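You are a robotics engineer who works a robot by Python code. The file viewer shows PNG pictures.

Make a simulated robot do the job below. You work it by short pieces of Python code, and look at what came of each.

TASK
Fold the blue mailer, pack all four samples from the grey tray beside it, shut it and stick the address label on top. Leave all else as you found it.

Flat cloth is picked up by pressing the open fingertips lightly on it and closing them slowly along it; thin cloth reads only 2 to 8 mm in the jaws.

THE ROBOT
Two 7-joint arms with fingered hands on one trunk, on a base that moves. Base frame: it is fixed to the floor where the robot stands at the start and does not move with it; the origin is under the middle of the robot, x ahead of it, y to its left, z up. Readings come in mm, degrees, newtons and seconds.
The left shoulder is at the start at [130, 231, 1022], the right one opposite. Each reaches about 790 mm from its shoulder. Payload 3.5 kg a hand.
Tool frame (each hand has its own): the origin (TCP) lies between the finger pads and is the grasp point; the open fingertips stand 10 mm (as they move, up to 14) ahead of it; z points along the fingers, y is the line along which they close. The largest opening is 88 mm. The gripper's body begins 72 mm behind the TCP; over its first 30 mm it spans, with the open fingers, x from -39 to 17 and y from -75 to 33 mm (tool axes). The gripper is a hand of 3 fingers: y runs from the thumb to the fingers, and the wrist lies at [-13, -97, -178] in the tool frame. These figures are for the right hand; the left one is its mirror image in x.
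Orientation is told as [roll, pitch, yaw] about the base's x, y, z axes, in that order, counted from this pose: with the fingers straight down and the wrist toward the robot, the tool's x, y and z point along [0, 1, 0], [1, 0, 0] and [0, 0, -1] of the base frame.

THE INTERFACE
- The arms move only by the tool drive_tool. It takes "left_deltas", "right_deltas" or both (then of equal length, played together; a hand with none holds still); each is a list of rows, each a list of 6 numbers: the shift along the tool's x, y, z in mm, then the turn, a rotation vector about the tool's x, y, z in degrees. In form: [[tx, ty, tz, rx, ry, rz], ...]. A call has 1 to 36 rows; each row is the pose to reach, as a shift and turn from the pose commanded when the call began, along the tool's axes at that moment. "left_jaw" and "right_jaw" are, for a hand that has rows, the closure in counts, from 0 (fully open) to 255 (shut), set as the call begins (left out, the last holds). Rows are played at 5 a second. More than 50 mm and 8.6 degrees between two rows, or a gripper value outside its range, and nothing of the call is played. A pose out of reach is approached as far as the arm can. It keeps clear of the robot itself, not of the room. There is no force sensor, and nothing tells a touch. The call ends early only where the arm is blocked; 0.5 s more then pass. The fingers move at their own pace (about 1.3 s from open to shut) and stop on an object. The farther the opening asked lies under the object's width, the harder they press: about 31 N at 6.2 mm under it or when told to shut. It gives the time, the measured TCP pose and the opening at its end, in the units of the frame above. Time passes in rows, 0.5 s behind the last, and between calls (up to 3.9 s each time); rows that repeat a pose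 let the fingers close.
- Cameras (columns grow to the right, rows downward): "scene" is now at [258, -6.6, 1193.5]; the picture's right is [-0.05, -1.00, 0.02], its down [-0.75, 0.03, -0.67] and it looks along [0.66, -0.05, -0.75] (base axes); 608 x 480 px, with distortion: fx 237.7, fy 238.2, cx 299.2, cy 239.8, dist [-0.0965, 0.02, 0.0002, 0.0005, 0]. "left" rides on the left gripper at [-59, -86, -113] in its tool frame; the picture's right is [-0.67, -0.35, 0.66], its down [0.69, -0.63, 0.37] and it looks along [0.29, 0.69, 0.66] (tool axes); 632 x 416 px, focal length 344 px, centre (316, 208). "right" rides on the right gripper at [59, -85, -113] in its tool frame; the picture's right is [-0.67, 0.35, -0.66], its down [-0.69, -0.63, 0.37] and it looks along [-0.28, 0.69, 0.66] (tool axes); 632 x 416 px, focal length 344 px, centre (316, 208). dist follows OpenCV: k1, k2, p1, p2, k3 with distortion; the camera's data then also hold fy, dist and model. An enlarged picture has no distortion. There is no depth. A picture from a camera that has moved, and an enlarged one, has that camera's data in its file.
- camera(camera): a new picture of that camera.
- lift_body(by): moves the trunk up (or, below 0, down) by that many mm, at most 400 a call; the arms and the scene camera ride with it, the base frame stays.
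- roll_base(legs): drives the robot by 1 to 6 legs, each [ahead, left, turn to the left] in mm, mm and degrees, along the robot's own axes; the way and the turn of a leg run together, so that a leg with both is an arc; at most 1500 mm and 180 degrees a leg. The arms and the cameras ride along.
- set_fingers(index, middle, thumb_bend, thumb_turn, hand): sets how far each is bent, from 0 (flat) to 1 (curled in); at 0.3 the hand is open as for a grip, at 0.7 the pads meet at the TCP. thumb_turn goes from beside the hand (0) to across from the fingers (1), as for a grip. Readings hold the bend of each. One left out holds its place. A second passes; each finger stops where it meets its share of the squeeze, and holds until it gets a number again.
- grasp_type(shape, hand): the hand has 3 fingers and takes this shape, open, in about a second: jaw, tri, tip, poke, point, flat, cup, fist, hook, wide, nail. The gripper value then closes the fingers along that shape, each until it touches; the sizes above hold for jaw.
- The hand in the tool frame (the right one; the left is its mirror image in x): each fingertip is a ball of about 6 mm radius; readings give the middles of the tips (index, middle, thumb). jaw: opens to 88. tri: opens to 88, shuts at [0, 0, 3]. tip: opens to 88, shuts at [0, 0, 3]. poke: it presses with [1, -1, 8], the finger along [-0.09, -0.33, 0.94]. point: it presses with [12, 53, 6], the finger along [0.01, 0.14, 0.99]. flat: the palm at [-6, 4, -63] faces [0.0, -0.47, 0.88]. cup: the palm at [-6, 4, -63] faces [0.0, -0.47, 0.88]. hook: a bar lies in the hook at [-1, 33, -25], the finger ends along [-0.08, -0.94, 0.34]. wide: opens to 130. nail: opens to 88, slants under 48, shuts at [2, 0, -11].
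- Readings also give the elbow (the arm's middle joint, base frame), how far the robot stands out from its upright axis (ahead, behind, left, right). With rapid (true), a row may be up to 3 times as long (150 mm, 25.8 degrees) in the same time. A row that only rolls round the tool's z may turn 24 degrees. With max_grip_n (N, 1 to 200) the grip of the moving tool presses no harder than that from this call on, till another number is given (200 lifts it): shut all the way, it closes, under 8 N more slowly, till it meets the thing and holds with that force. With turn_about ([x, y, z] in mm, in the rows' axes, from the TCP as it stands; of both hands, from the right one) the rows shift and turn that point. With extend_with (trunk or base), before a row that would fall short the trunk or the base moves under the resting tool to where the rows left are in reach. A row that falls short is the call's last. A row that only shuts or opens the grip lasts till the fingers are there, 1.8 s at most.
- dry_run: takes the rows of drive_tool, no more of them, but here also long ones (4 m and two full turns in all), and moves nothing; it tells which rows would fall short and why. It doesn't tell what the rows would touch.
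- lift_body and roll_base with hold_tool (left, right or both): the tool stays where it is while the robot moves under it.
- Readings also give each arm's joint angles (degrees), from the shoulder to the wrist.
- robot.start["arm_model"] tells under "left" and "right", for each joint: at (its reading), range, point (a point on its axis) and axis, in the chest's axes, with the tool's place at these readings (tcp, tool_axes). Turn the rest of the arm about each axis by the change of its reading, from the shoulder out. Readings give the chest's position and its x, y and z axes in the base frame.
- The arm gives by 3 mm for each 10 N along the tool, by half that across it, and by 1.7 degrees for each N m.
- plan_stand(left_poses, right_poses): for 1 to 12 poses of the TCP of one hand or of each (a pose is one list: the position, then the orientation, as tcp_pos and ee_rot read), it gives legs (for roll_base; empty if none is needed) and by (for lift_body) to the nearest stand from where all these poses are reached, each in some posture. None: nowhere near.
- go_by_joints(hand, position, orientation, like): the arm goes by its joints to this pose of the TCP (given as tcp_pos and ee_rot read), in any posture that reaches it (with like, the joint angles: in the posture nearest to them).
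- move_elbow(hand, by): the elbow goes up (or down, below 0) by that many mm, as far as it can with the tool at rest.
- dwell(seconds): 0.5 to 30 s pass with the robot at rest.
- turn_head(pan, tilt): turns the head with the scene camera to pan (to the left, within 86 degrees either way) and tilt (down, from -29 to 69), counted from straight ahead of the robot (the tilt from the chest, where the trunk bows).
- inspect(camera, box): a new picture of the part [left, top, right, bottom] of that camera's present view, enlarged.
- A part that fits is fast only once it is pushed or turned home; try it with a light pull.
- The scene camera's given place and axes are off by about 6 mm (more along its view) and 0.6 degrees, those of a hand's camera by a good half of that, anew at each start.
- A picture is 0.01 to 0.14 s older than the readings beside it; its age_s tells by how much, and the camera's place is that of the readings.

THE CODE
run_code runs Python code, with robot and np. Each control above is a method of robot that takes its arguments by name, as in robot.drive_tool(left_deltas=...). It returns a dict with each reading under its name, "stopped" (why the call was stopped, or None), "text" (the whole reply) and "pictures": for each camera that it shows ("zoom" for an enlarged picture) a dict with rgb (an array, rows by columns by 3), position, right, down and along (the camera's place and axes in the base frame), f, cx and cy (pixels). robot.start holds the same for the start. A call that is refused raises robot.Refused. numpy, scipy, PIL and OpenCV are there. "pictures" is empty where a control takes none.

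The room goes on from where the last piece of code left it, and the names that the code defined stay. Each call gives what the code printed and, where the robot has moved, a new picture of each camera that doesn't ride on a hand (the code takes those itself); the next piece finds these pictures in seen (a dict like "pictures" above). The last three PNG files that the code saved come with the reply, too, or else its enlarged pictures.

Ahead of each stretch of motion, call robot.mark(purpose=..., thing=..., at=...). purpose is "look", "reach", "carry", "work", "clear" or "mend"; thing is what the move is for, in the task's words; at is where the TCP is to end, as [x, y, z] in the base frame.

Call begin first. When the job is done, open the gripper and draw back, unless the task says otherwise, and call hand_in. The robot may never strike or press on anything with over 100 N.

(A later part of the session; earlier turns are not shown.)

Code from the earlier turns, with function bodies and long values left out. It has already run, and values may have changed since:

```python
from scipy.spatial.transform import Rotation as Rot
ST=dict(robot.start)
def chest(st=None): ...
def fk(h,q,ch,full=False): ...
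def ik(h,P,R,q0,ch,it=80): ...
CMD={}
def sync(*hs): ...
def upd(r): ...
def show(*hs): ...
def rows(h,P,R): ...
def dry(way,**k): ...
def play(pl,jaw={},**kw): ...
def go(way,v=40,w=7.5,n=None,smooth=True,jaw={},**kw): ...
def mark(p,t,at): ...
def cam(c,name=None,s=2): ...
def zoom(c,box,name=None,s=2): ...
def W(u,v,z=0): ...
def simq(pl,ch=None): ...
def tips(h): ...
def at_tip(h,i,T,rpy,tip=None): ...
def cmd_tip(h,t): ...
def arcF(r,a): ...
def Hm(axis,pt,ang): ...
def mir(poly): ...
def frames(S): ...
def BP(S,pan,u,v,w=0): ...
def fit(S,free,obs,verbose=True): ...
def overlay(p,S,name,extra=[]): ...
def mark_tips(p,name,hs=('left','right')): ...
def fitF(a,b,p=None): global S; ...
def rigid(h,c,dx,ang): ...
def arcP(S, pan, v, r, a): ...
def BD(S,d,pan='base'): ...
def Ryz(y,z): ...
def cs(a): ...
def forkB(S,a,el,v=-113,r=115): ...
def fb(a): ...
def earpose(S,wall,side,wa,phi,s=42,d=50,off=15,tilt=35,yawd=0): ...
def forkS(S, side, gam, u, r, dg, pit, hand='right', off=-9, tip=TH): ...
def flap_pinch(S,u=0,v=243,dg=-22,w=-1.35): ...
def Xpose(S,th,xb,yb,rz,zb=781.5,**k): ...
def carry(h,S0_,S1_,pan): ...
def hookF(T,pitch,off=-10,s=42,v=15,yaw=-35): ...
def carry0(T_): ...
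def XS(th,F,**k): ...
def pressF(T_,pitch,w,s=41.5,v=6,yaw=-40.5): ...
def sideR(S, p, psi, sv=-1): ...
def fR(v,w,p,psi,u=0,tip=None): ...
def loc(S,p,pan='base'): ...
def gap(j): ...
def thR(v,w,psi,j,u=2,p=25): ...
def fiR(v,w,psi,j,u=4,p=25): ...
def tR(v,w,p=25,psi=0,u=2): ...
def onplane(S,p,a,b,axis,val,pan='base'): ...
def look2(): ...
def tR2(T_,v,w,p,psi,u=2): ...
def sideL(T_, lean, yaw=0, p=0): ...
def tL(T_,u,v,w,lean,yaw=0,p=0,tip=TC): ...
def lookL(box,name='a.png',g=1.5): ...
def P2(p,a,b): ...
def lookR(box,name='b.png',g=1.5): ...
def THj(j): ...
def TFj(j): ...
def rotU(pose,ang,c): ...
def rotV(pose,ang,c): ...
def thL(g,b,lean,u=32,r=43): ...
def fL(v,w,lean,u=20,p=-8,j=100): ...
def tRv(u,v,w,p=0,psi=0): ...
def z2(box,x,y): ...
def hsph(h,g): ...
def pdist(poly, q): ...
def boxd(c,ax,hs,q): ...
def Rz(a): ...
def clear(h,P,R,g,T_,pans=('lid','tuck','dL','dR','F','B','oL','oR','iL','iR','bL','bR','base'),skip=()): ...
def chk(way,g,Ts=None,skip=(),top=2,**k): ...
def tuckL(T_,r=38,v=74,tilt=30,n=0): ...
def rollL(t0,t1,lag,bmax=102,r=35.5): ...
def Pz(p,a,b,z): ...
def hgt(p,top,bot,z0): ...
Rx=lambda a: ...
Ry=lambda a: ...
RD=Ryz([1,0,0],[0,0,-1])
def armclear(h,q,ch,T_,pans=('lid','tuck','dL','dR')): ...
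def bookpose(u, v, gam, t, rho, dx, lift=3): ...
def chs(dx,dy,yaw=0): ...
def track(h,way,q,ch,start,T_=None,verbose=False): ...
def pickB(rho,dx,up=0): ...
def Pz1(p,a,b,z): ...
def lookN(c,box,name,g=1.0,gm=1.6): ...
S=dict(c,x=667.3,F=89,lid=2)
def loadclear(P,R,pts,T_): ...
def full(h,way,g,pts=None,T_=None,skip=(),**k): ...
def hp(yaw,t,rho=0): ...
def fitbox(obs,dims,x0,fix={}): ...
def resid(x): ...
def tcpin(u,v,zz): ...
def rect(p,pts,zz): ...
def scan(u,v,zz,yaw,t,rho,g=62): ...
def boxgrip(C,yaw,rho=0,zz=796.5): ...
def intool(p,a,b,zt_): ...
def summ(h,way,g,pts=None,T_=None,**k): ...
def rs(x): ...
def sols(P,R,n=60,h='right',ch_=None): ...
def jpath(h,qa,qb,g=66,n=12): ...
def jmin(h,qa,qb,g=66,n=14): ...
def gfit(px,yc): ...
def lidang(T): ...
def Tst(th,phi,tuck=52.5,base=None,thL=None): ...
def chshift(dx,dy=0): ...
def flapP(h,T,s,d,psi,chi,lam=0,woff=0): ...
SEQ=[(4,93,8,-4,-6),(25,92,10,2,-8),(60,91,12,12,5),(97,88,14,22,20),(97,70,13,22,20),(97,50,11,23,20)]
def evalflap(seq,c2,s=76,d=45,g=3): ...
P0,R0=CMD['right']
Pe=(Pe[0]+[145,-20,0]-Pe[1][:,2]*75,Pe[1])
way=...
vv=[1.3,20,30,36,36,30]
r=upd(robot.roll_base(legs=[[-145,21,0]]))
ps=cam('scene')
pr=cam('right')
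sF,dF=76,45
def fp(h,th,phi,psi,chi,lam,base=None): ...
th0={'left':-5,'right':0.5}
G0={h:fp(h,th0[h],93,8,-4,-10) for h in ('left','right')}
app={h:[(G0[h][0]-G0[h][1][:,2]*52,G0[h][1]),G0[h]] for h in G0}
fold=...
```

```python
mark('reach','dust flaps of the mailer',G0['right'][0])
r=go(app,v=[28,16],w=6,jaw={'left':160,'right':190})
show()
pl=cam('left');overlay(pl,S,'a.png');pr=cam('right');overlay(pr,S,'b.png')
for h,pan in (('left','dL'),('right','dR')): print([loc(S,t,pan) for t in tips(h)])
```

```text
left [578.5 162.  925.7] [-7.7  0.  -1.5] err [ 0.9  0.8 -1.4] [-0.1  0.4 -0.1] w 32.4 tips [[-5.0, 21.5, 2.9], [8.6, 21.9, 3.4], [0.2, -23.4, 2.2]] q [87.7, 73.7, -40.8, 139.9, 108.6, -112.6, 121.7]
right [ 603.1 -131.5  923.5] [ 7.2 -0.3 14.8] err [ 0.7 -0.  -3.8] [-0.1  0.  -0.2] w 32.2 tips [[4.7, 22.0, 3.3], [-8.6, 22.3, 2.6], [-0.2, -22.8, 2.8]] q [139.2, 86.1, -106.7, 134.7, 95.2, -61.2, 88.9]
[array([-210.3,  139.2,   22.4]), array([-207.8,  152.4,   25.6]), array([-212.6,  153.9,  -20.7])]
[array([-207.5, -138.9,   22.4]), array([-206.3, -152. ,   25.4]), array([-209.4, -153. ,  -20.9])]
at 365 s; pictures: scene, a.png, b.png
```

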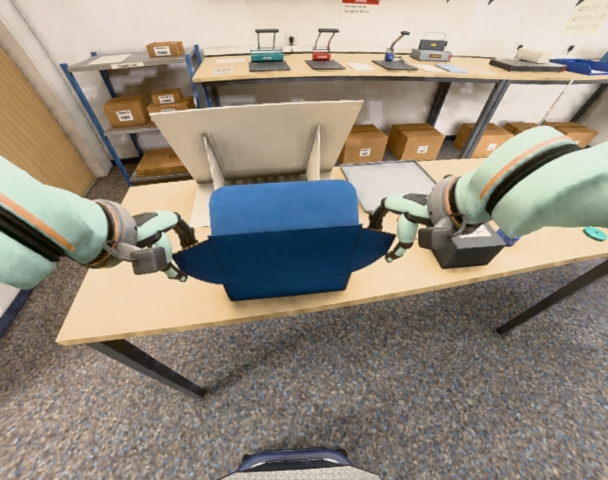

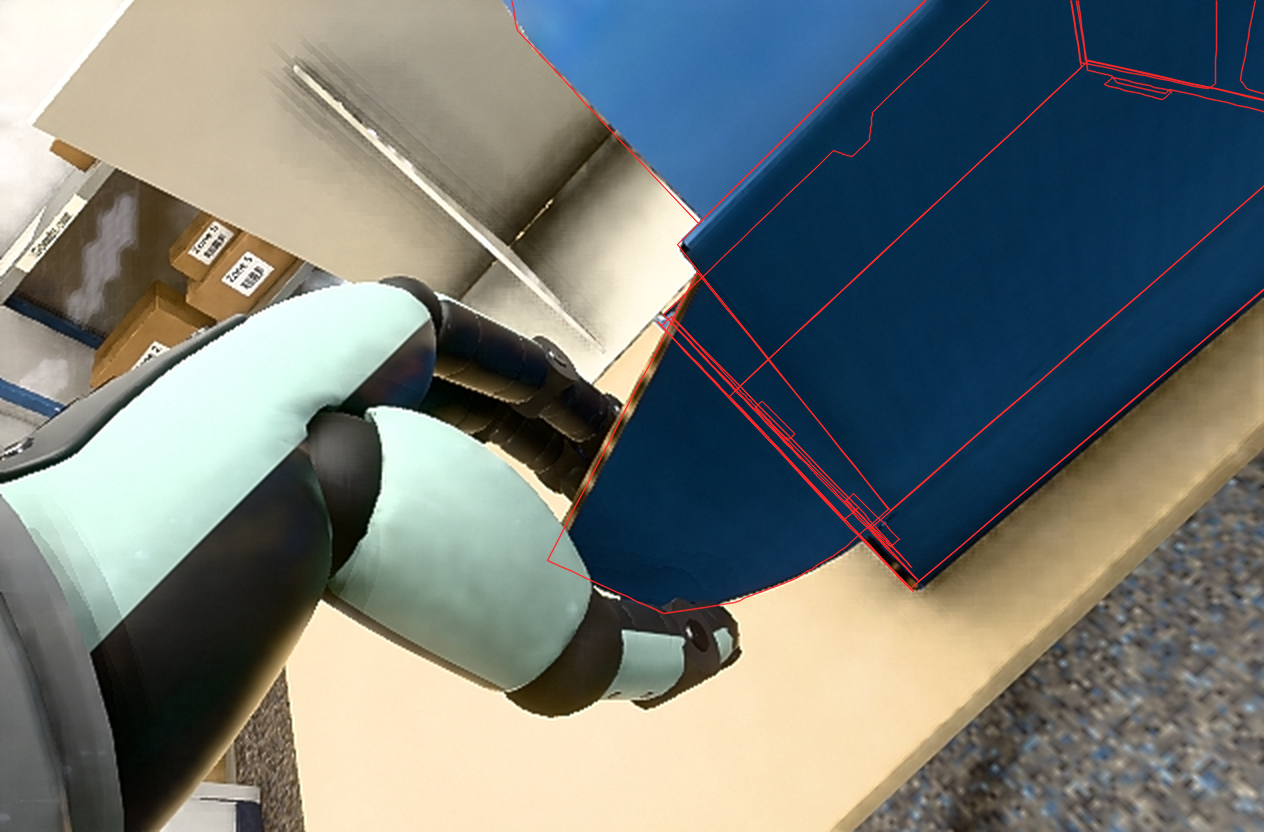

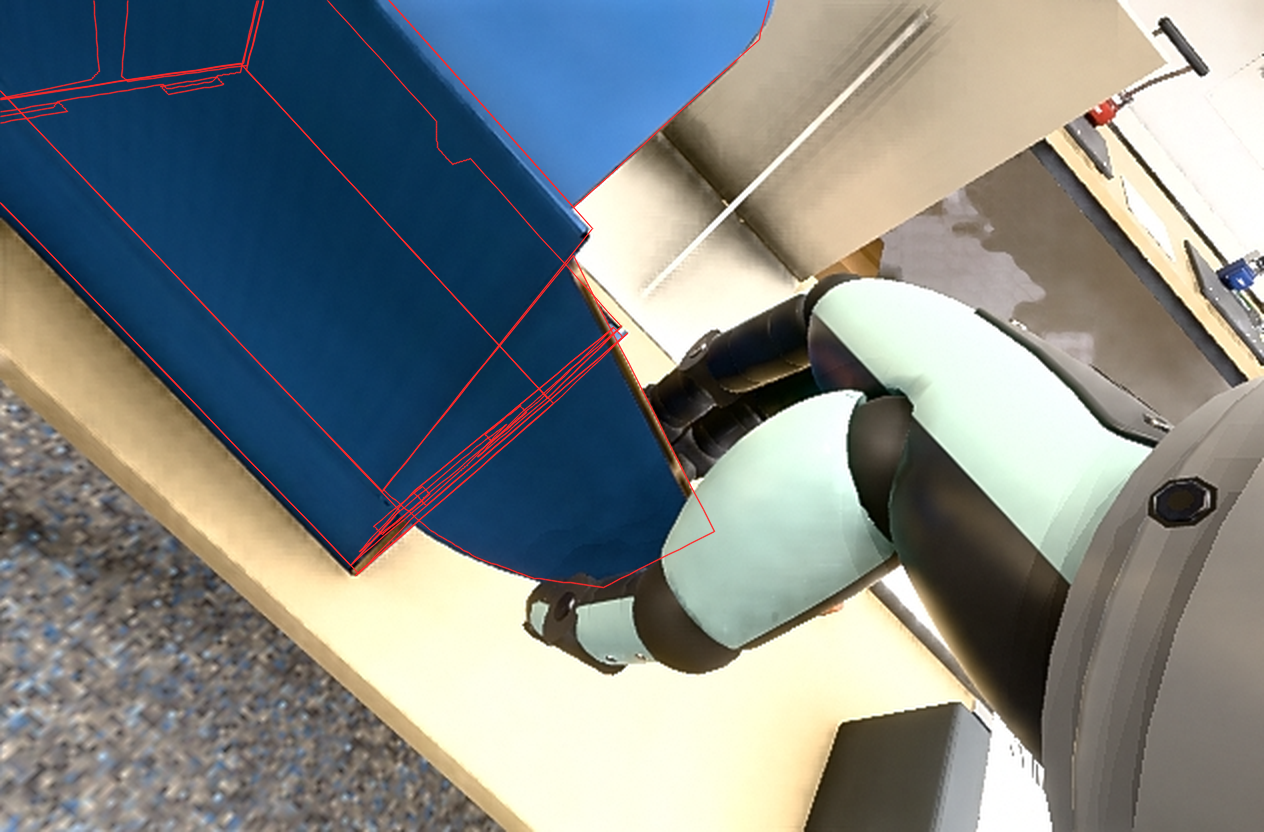

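```python
mark('reach','dust flaps of the mailer',G0['right'][0])
r=play({h:(np.array([CMD[h][0]]),np.array([CMD[h][1]])) for h in G0},jaw={'left':255,'right':255},max_grip_n=8)
show()
for h,pan in (('left','dL'),('right','dR')): print([loc(S,t,pan) for t in tips(h)])
pl=cam('left');overlay(pl,S,'a.png');pr=cam('right');overlay(pr,S,'b.png')
```

```text
left [577.8 162.5 926.7] [-7.6 -0.2 -1.4] err [ 0.2  1.3 -0.4] [0.  0.2 0. ] w 0.0 tips [[-3.9, 3.8, 3.9], [10.3, 3.4, 1.7], [-1.4, -8.5, 1.9]] q [87.6, 73.8, -40.8, 140.1, 108.5, -112.5, 121.8]
right [ 603.6 -131.4  923.4] [ 7.4 -0.2 15.1] err [ 1.2  0.1 -3.9] [0.  0.2 0.1] w 0.0 tips [[4.7, 2.0, 2.2], [-10.6, 1.1, 3.0], [1.6, -8.4, 4.3]] q [139.0, 86.1, -106.7, 134.5, 95.3, -60.8, 88.1]
[array([-211.1,  144.5,    4.6]), array([-211.3,  158.8,    7.3]), array([-213.3,  149.8,   -6.9])]
[array([-209.4, -143.1,    3.2]), array([-206.5, -158.1,    5.3]), array([-207.4, -148. ,   -6.6])]
at 367 s; pictures: scene, a.png, b.png
```

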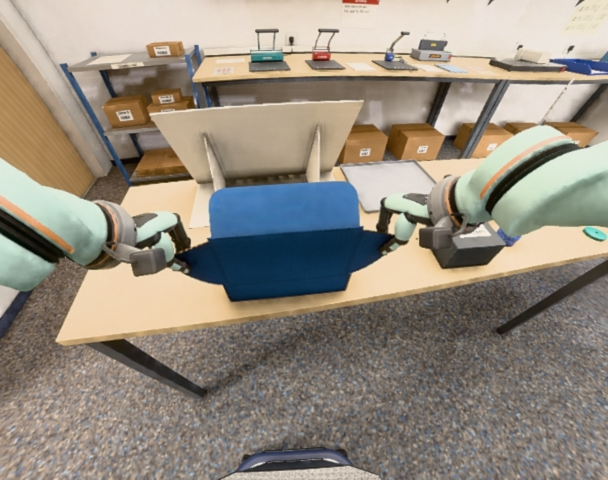

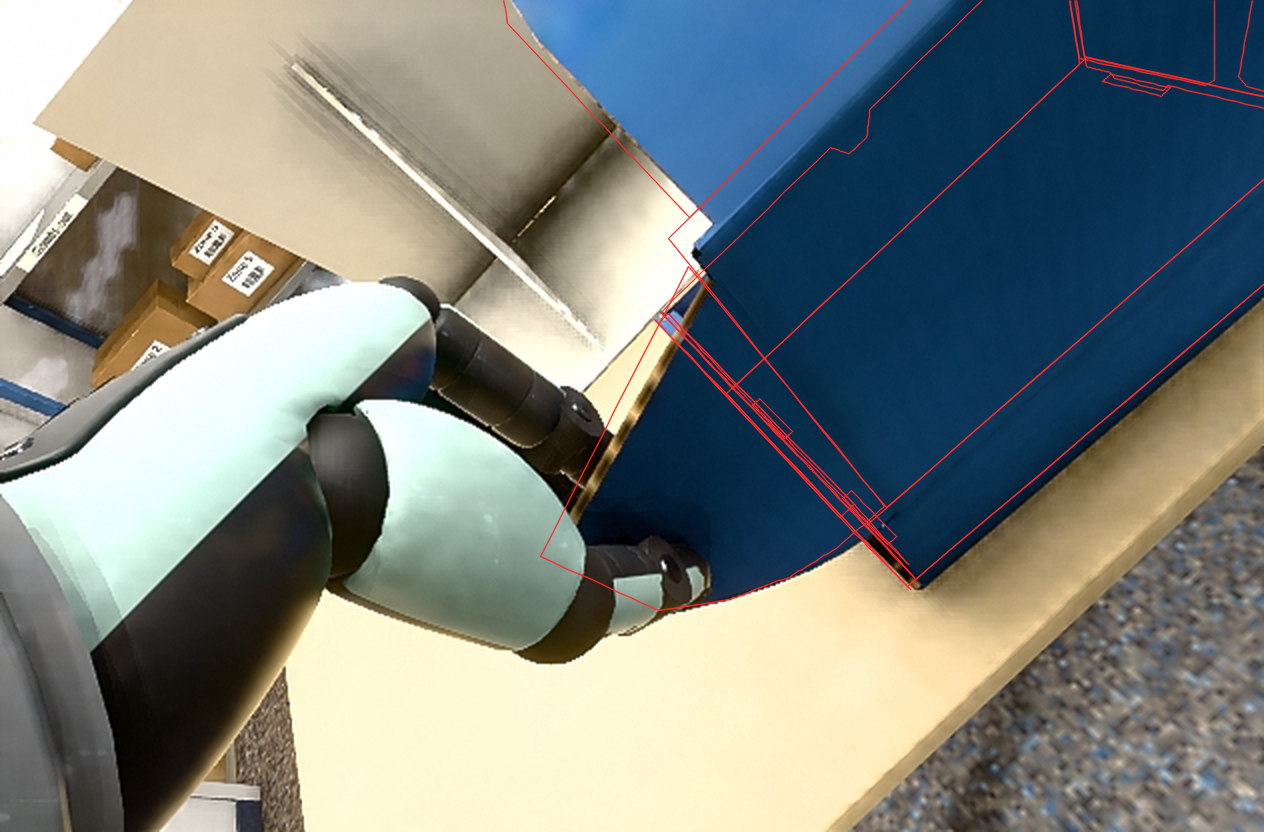

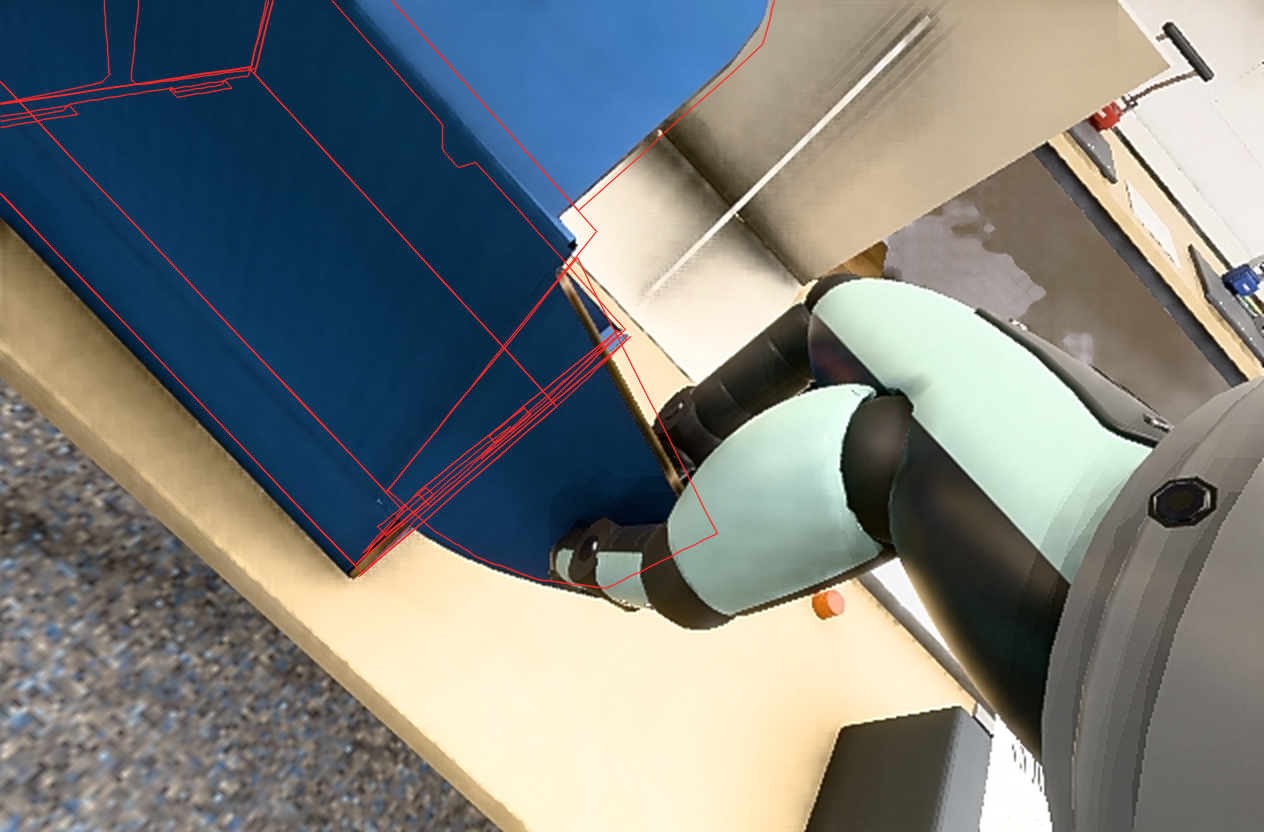

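```python
def fp(h,th,phi,psi,chi,lam,base=None,wo=2.8): 
    P,R=flapP(h,Tst(th,phi,base=base),sF,dF,psi,chi,lam);return P+R[:,1]*wo-[0,0,1.0],R
f1={h:[fp(h,*x) for x in [(14,93.5,9,-1,-8),(32,93,10,3,-6),(50,92,11,9,0)]] for h in G0}
mark('work','dust flaps of the mailer',fp('right',96,50,11,23,20)[0])
r=go(f1,v=10,w=6)
show()
T1=Tst(50,92)
pl=cam('left');overlay(pl,T1,'a.png');pr=cam('right');overlay(pr,T1,'b.png');ps=zoom('scene',[150,140,420,340]);overlay(ps,T1,'c.png')
```

```text
left [621.3 148.1 927.6] [ -9.4 -10.2 -44.5] err [ 1.6  1.4 -0.3] [ 0.1 -0.2  0. ] w 0.0 tips [[-4.5, 2.9, 3.1], [10.3, 3.4, 1.7], [0.1, -8.6, 2.9]] q [63.8, 62.9, -16.0, 124.1, 108.6, -89.1, 48.9]
right [ 640.3 -113.5  926.3] [  9.6 -10.6  52.4] err [ 2.5 -2.1 -1.6] [ 0.3 -0.3 -0.1] w 0.0 tips [[4.7, 2.0, 2.2], [-10.6, 1.1, 3.0], [0.3, -10.0, 3.0]] q [120.5, 86.3, -94.3, 118.2, 127.7, -38.7, 7.9]
at 369 s; pictures: scene, a.png, b.png, c.png
```

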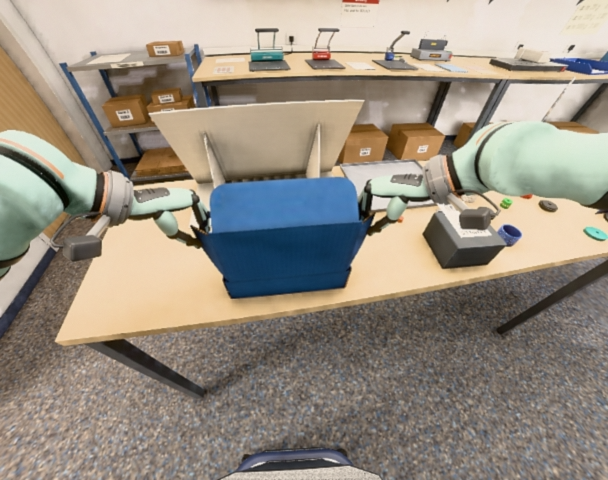

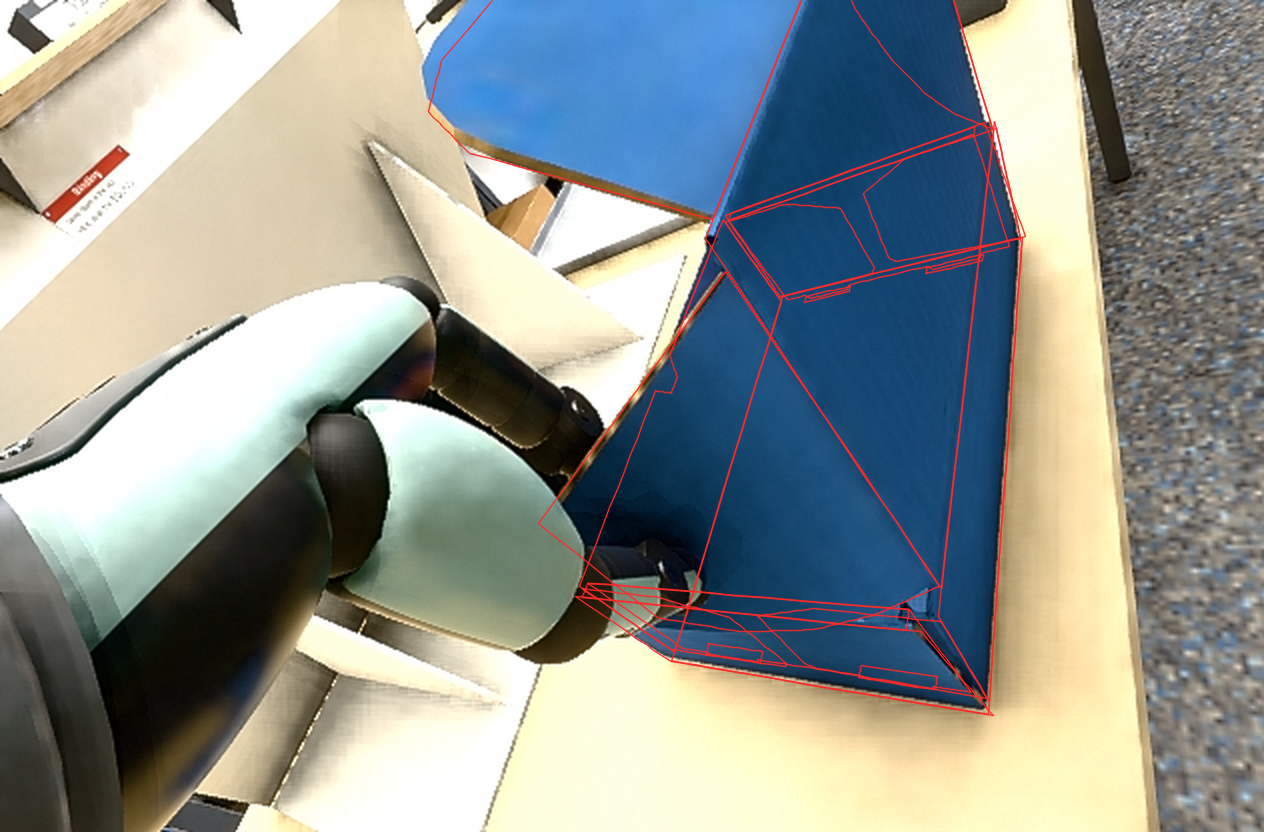

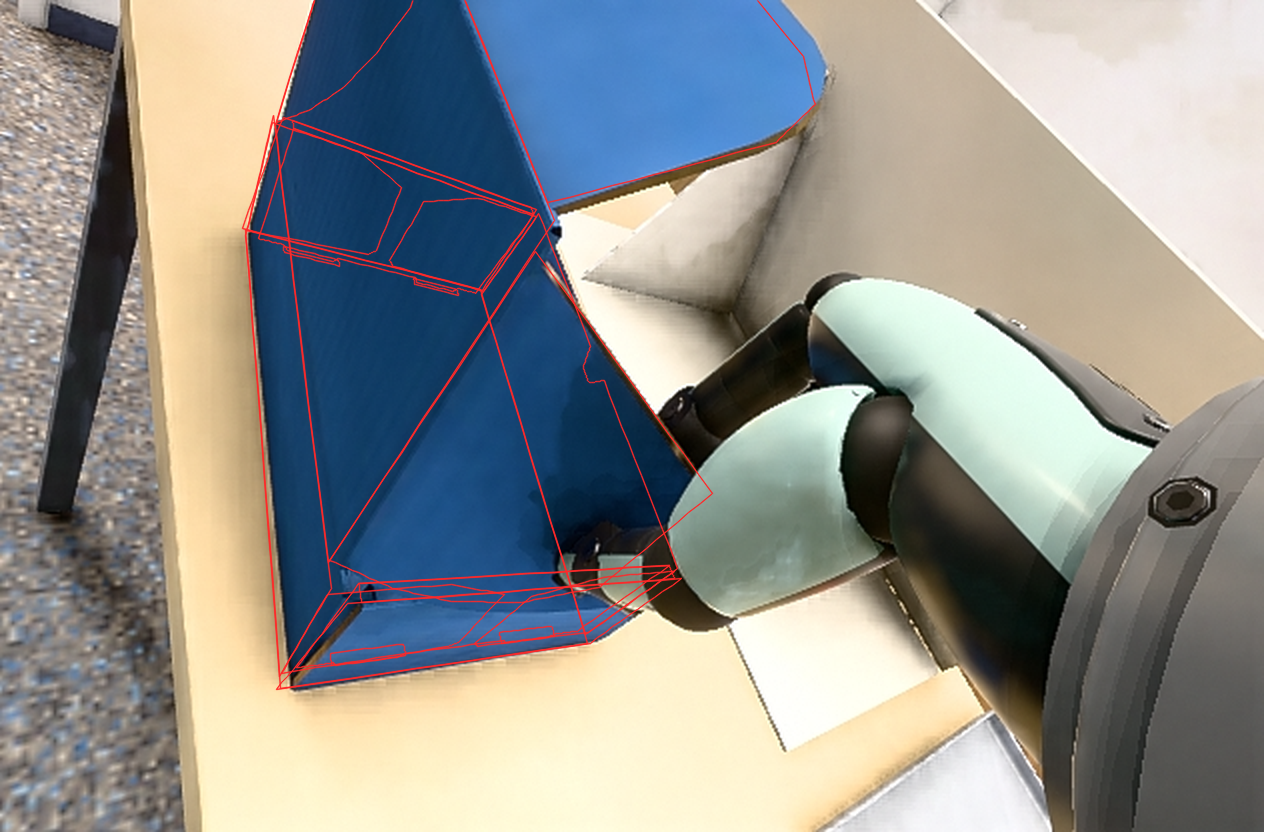

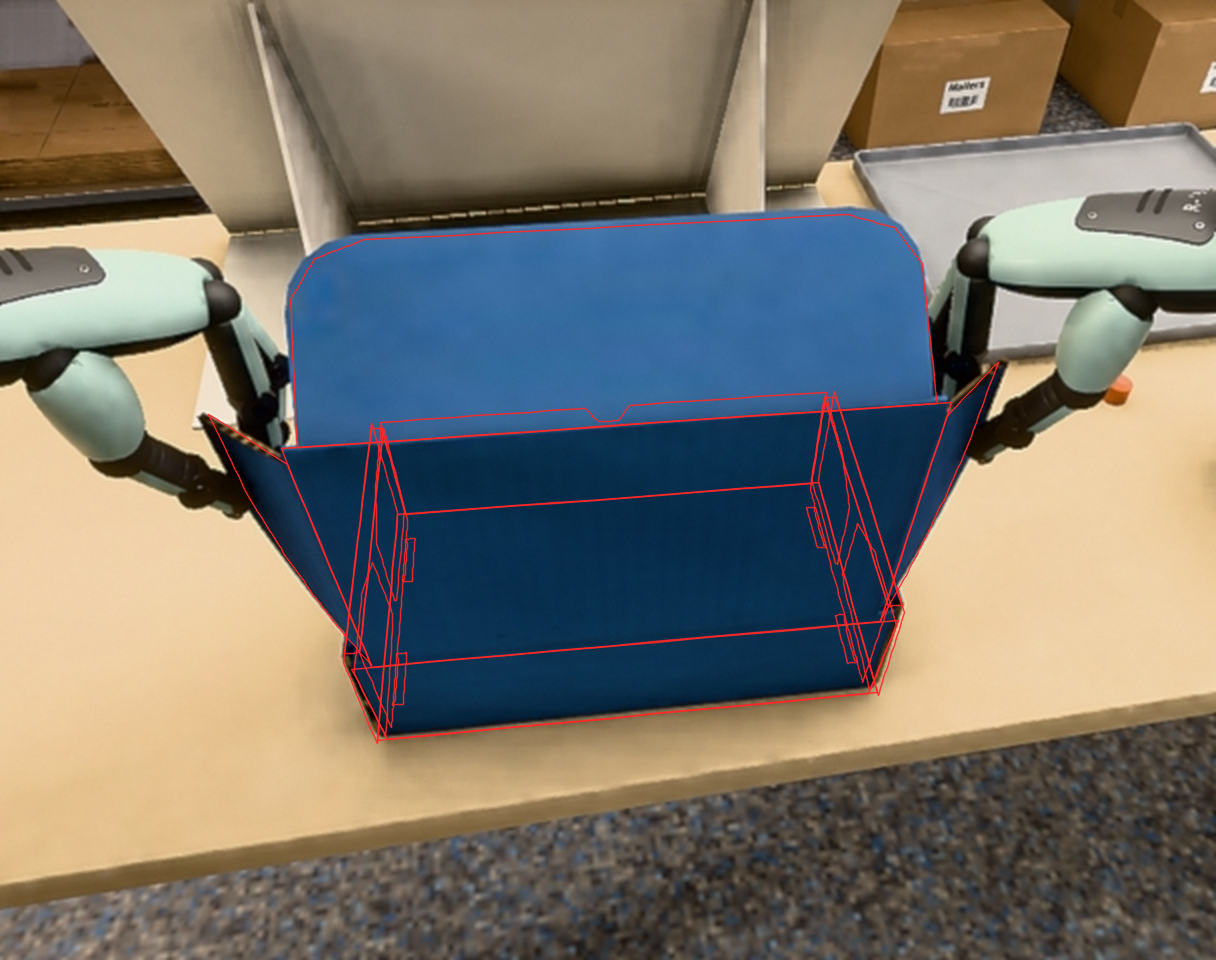

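```python
f2={h:[fp(h,*x) for x in [(66,90.5,12,14,7),(84,87,13,19,15),(98,81,13,22,20),(99,72,13,22,20)]] for h in G0}
f3={h:[fp(h,*x) for x in [(99,60,12,22,20),(98,49,11,23,20)]] for h in G0}
dry({h:f2[h]+f3[h] for h in G0},v=9,w=5)
for h in G0: summ(h,f2[h]+f3[h],15,T_=Tst(98,60),v=9,w=5)
r=go(f2,v=9,w=5)
show()
T1=Tst(99,72)
pl=cam('left');overlay(pl,T1,'a.png');pr=cam('right');overlay(pr,T1,'b.png');ps=zoom('scene',[150,140,420,340]);overlay(ps,T1,'c.png')
```

```text
12 rows: every row is in reach
left fingertips at the last pose, as now bent (base frame): [[671.0, 111.0, 880.0], [680.0, 115.0, 870.0], [669.0, 123.0, 876.0]]
right fingertips at the last pose, as now bent (base frame): [[684.0, -70.0, 879.0], [693.0, -74.0, 867.0], [683.0, -82.0, 874.0]]
12 hand (-10, 'lid', 'pipI', 3) arm (59, 'stand', 6, 10) ik 0.0 load (0,) q [  63.   44.  -29.   71.  111. -106.   19.] [ 74.  60. -15. 120. 152. -88.  42.]
12 hand (-10, 'lid', 'pipI', 3) arm (53, 'disp', 2, 11) ik 0.0 load (0,) q [  83.   41.  -91.   58.  137. -114.  -22.] [117.  84. -38. 114. 162. -41.  18.]
left [658.1 114.7 912.2] [-30.7 -11.5 -66.5] err [2.3 1.3 2.9] [ 0.   0.2 -0.3] w 0.6 tips [[-4.4, 0.6, 3.2], [9.0, 5.5, 3.3], [0.3, -9.8, 2.6]] q [71.7, 48.3, -22.3, 90.3, 140.2, -99.3, 20.3]
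right [671.8 -75.1 909.3] [ 30.2 -11.7  74.7] err [ 2.9 -1.7  0. ] [ 0.  -0.3  0.3] w 0.0 tips [[4.2, 1.8, 3.1], [-9.4, 3.2, 3.8], [-1.8, -11.5, 3.4]] q [93.4, 60.5, -61.5, 81.2, 164.1, -83.4, -8.8]
at 371 s; pictures: scene, a.png, b.png, c.png
```

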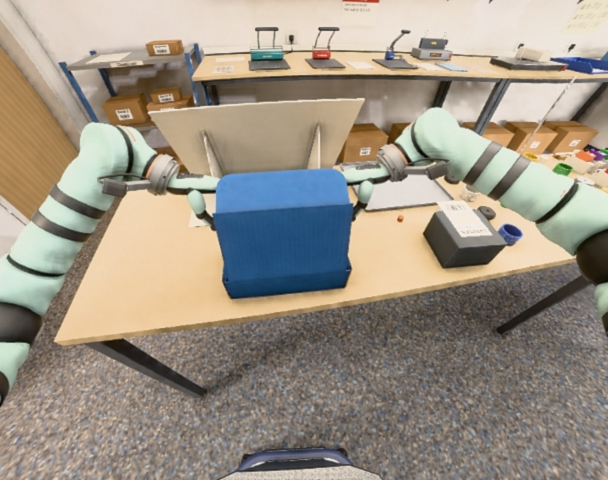

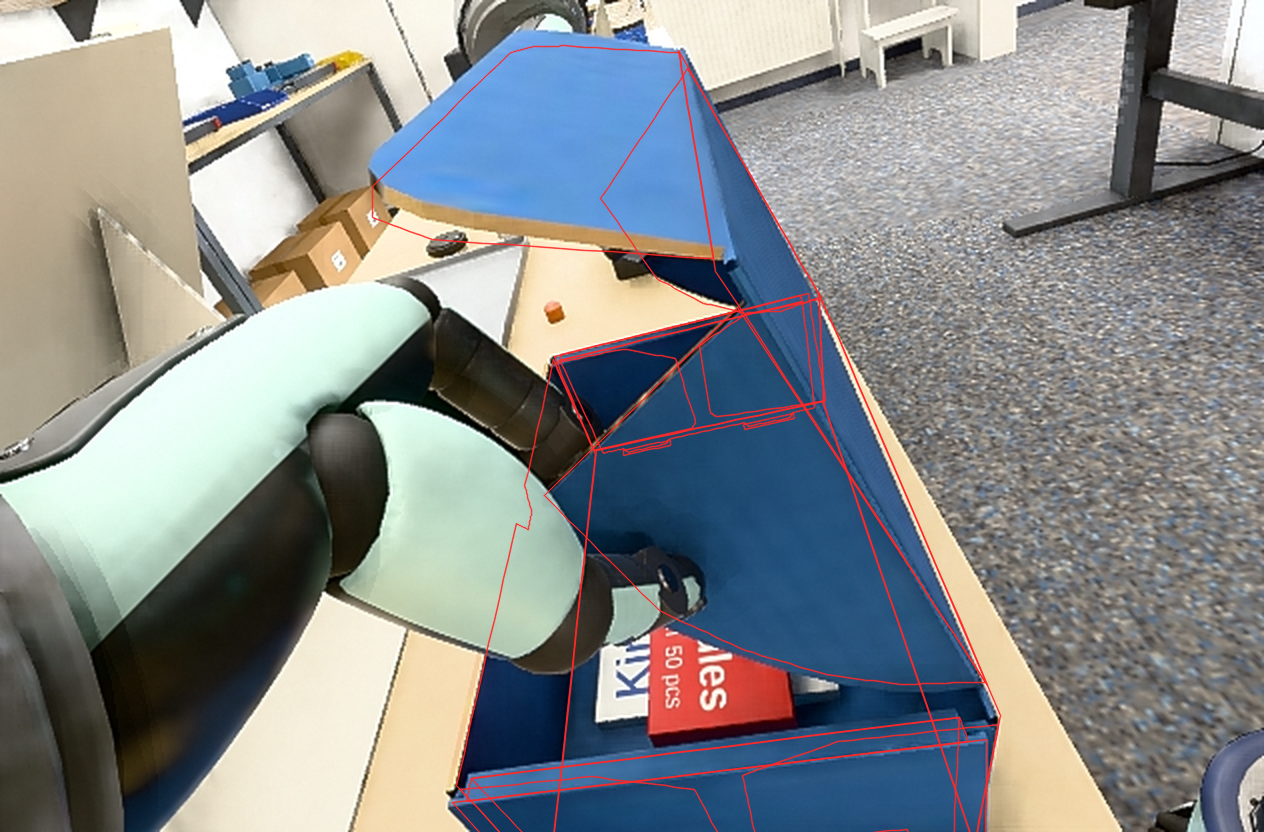

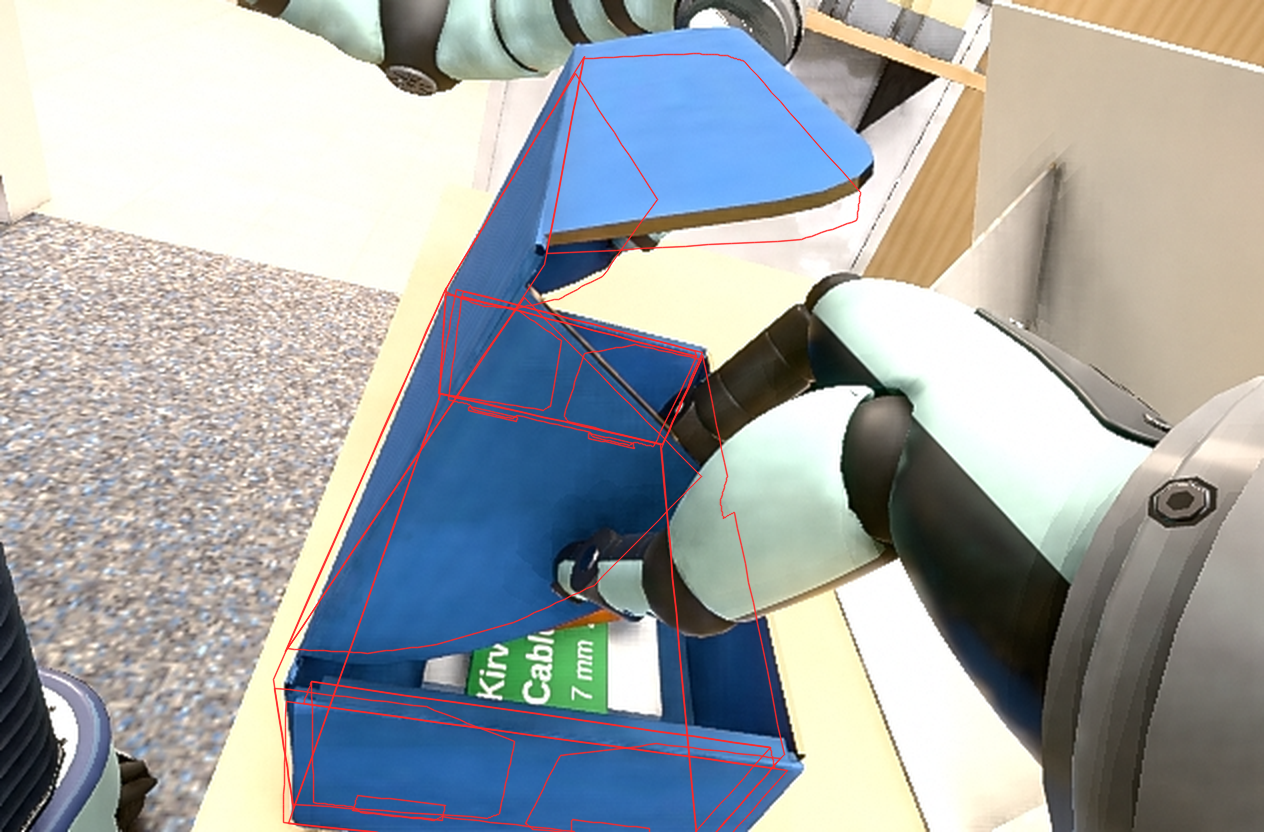

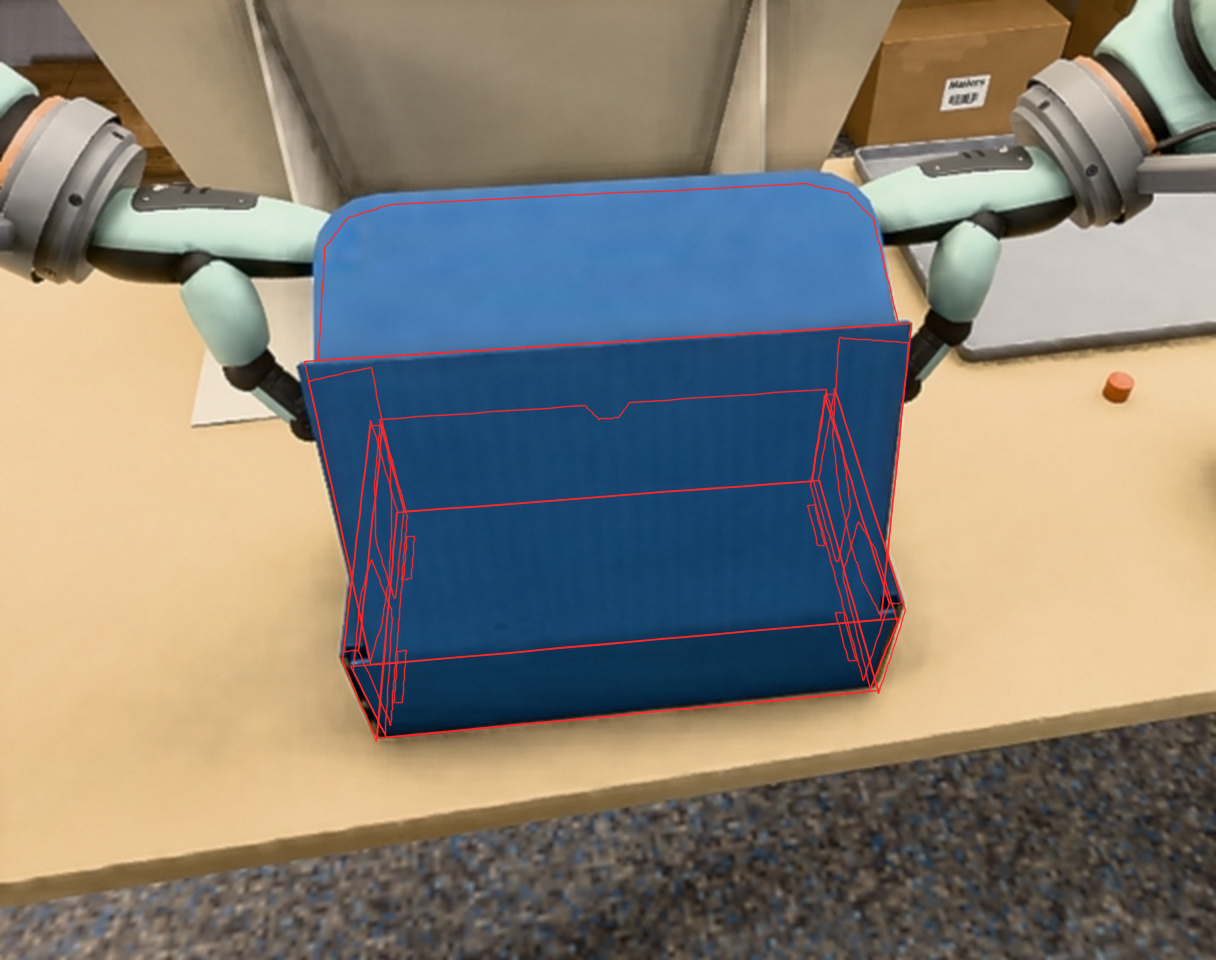

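```python
obs=[(('lid',-266,103),ps,300,364),(('lid',-266,-103),ps,911,322),(('lid',-266,103),pl,729,264),(('lid',-266,-103),pl,683,51),(('lid',-266,-103),pr,540,248),(('lid',-266,103),pr,576,46),
(('tuck',-311,97.7),pl,410,207),(('tuck',-311,-97.7),pr,815,200),(('oL',68,183),pl,450,797),(('oR',68,-183),pr,803,762),(('oR',-68,-115),pr,292,824),(('base',-66,115),ps,378,735),(('base',-66,-115),ps,879,688),
(('dL',-259,104),pl,745,305),(('dR',-259,-104),pr,530,287)]
T2=fit(T1,['x','y','rz','B','lid','tuck'],obs);print(lidang(T2))
for h,pan in (('left','dL'),('right','dR')):
    t=tips(h);c=(t[2]+(t[0]+t[1])/2)/2;print(loc(T2,c,'lid'),loc(T2,c))
overlay(pl,T2,'a.png');overlay(pr,T2,'b.png')
```

```text
{'x': 668.7, 'y': 21.8, 'z': 780.6, 'rz': 4.5, 'ry': 0.0, 'rx': 0.0, 'F': 89.0, 'B': 86.7, 'FeL': 90.0, 'FeR': 90.0, 'lid': 19.1, 'dR': 99.0, 'BeR': 90.0, 'BeL': 90.0, 'dL': 99.0, 'oR': 90.0, 'bR': 90.0, 'iR': 90.0, 'oL': 90.0, 'iL': 90.0, 'bL': 90.0, 'tuck': 49.4} res [ 2.  3.  3.  6.  7.  6. 25. 14. 13. 10.  3.  3.  6.  5.  2.]
74.17554390182056
[-211.5   96.8   47.3] [ -4.6  96.8 129.1]
[-207.3 -101.3   47.5] [  -5.5 -101.3  125.1]
at 371 s; pictures: a.png, b.png
```

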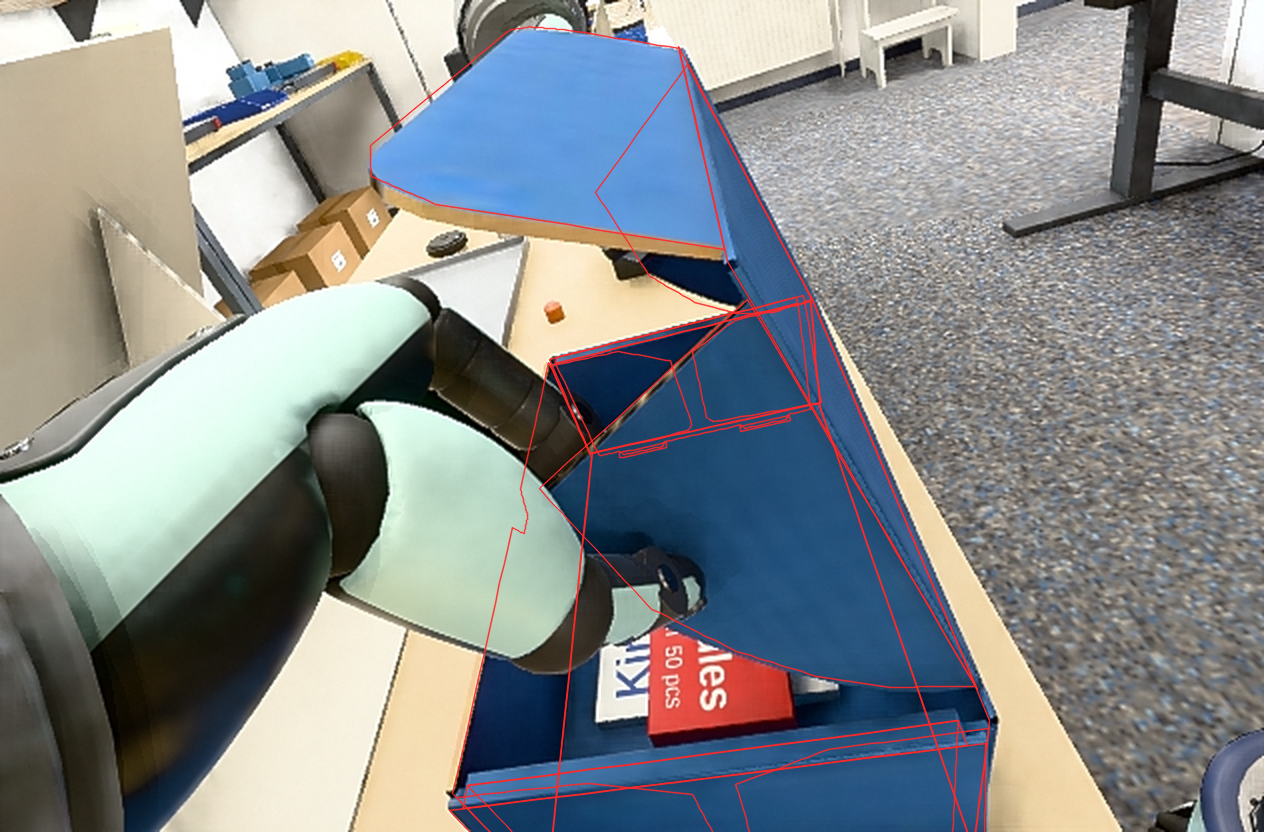

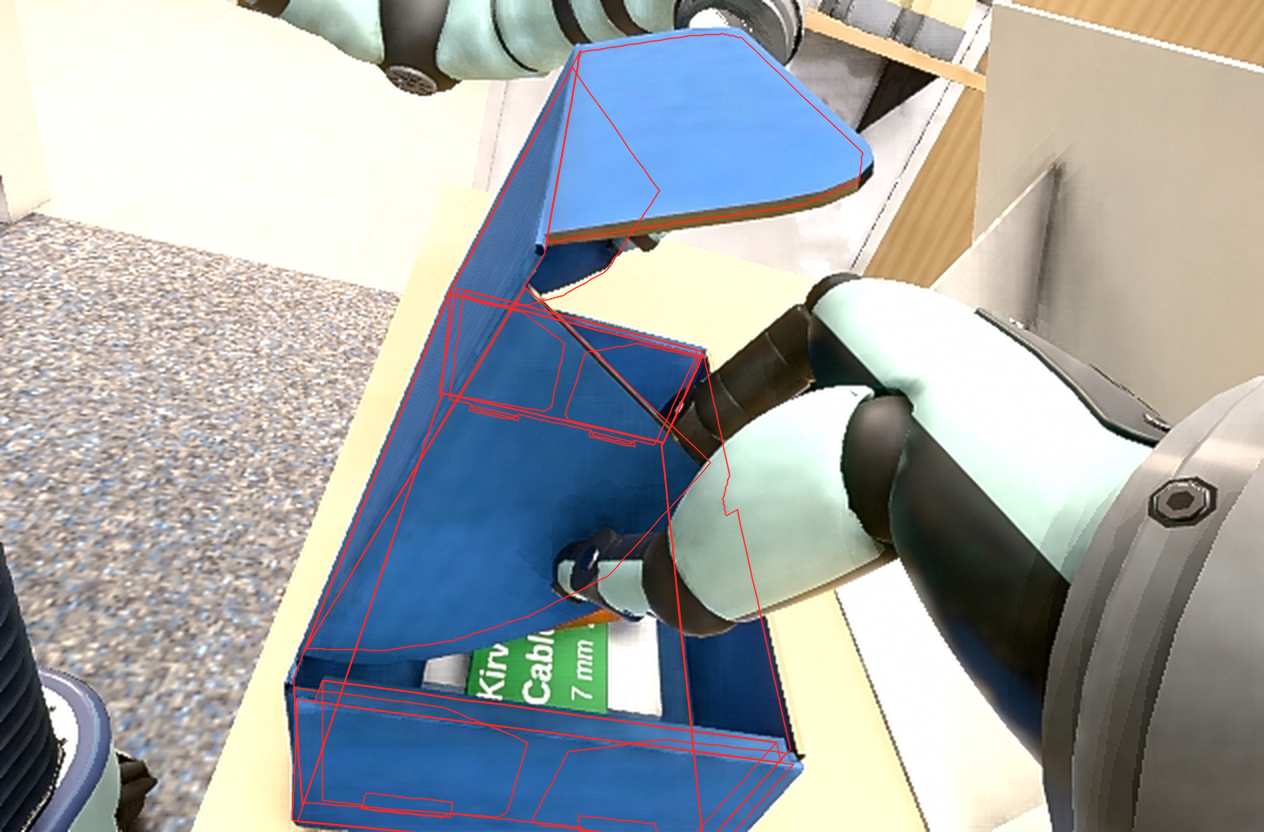

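```python
H0=BP(T2,'lid',-136,0);ev=Rz(T2['rz'])@[0,1,0];eu=Rz(T2['rz'])@[1,0,0]
def swing(h,a,k=1,dv=0):
    P,R=CMD[h];Q=Rot.from_rotvec(ev*np.radians(a)).as_matrix();Q2=Rot.from_rotvec(ev*np.radians(a*k)).as_matrix()
    t=np.array([0,-4,3.]);c=P+R@t;c=H0+Q@(c-H0)+ev*dv;return c-Q2@R@t,Q2@R
f3={'left':[swing('left',a,0.85,0) for a in (4,12,19,26)],'right':[swing('right',a,0.8,2.5) for a in (4,12,19,26)]}
T3=Tst(95,48,tuck=49.4,base=T2)
for h in G0:
    q=np.array(ST[h+'_joint angles']);ch=chest()
    for P,R in f3[h]: q,e=ik(h,P,R,q,ch)
    print(P.round(0),clear(h,P,R,15,T3,pans=('lid','tuck','F','B','oL','oR','iL','iR','bL','bR'))[:3],armclear(h,q,ch,T3,pans=('lid','tuck')),e,q.round(0))
dry(f3,v=7,w=4)
```

```text
[675. 115. 875.] [(11, 'tuck', 'rootI'), (19, 'bL', 'th'), (20, 'iL', 'th')] (54, 'stand', 6) 0.010808823696992894 [  75.   43.  -30.   69.  154. -108.   24.]
[688. -69. 876.] [(9, 'tuck', 'b1'), (20, 'bR', 'th'), (20, 'iR', 'th')] (53, 'disp', 2) 0.07906608643748803 [  83.   39.  -37.   56.  162. -118.   20.]
6 rows: every row is in reach
left fingertips at the last pose, as now bent (base frame): [[671.0, 112.0, 877.0], [681.0, 112.0, 867.0], [670.0, 124.0, 873.0]]
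right fingertips at the last pose, as now bent (base frame): [[685.0, -67.0, 876.0], [694.0, -68.0, 866.0], [684.0, -80.0, 871.0]]
at 371 s; pictures: scene
```

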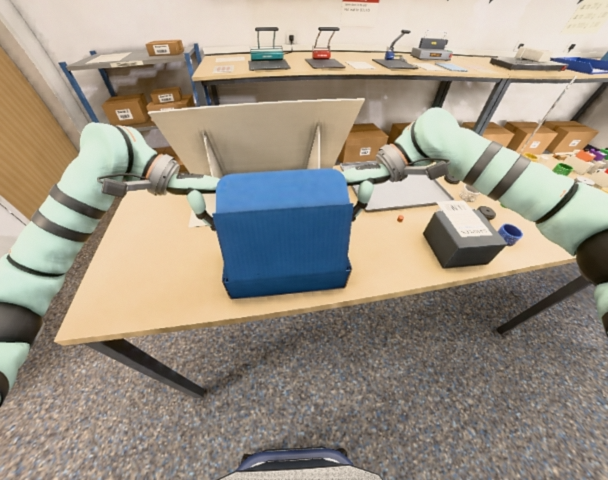

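```python
mark('work','dust flaps of the mailer',f3['right'][-1][0])
r=go(f3,v=7,w=4)
show()
pl=cam('left');overlay(pl,T3,'a.png');pr=cam('right');overlay(pr,T3,'b.png');ps=zoom('scene',[150,140,420,340]);overlay(ps,T3,'c.png')
```

```text
left [675.6 115.6 876.7] [-51.6  -4.  -63.7] err [0.2 0.6 1.4] [-0.4  0.1 -0.3] w 0.4 tips [[-5.3, 2.2, 3.8], [9.0, 5.5, 3.3], [-0.1, -10.5, 1.9]] q [75.2, 43.3, -30.0, 69.7, 154.9, -108.5, 24.8]
right [689.3 -71.4 874.6] [50.3 -4.3 72. ] err [ 0.9 -2.  -1.4] [0.5 0.2 0.4] w 0.0 tips [[4.2, 1.8, 3.1], [-9.4, 3.2, 3.8], [0.3, -11.9, 2.9]] q [84.7, 40.8, -41.4, 56.4, 165.3, -115.3, 16.9]
at 373 s; pictures: scene, a.png, b.png, c.png
```

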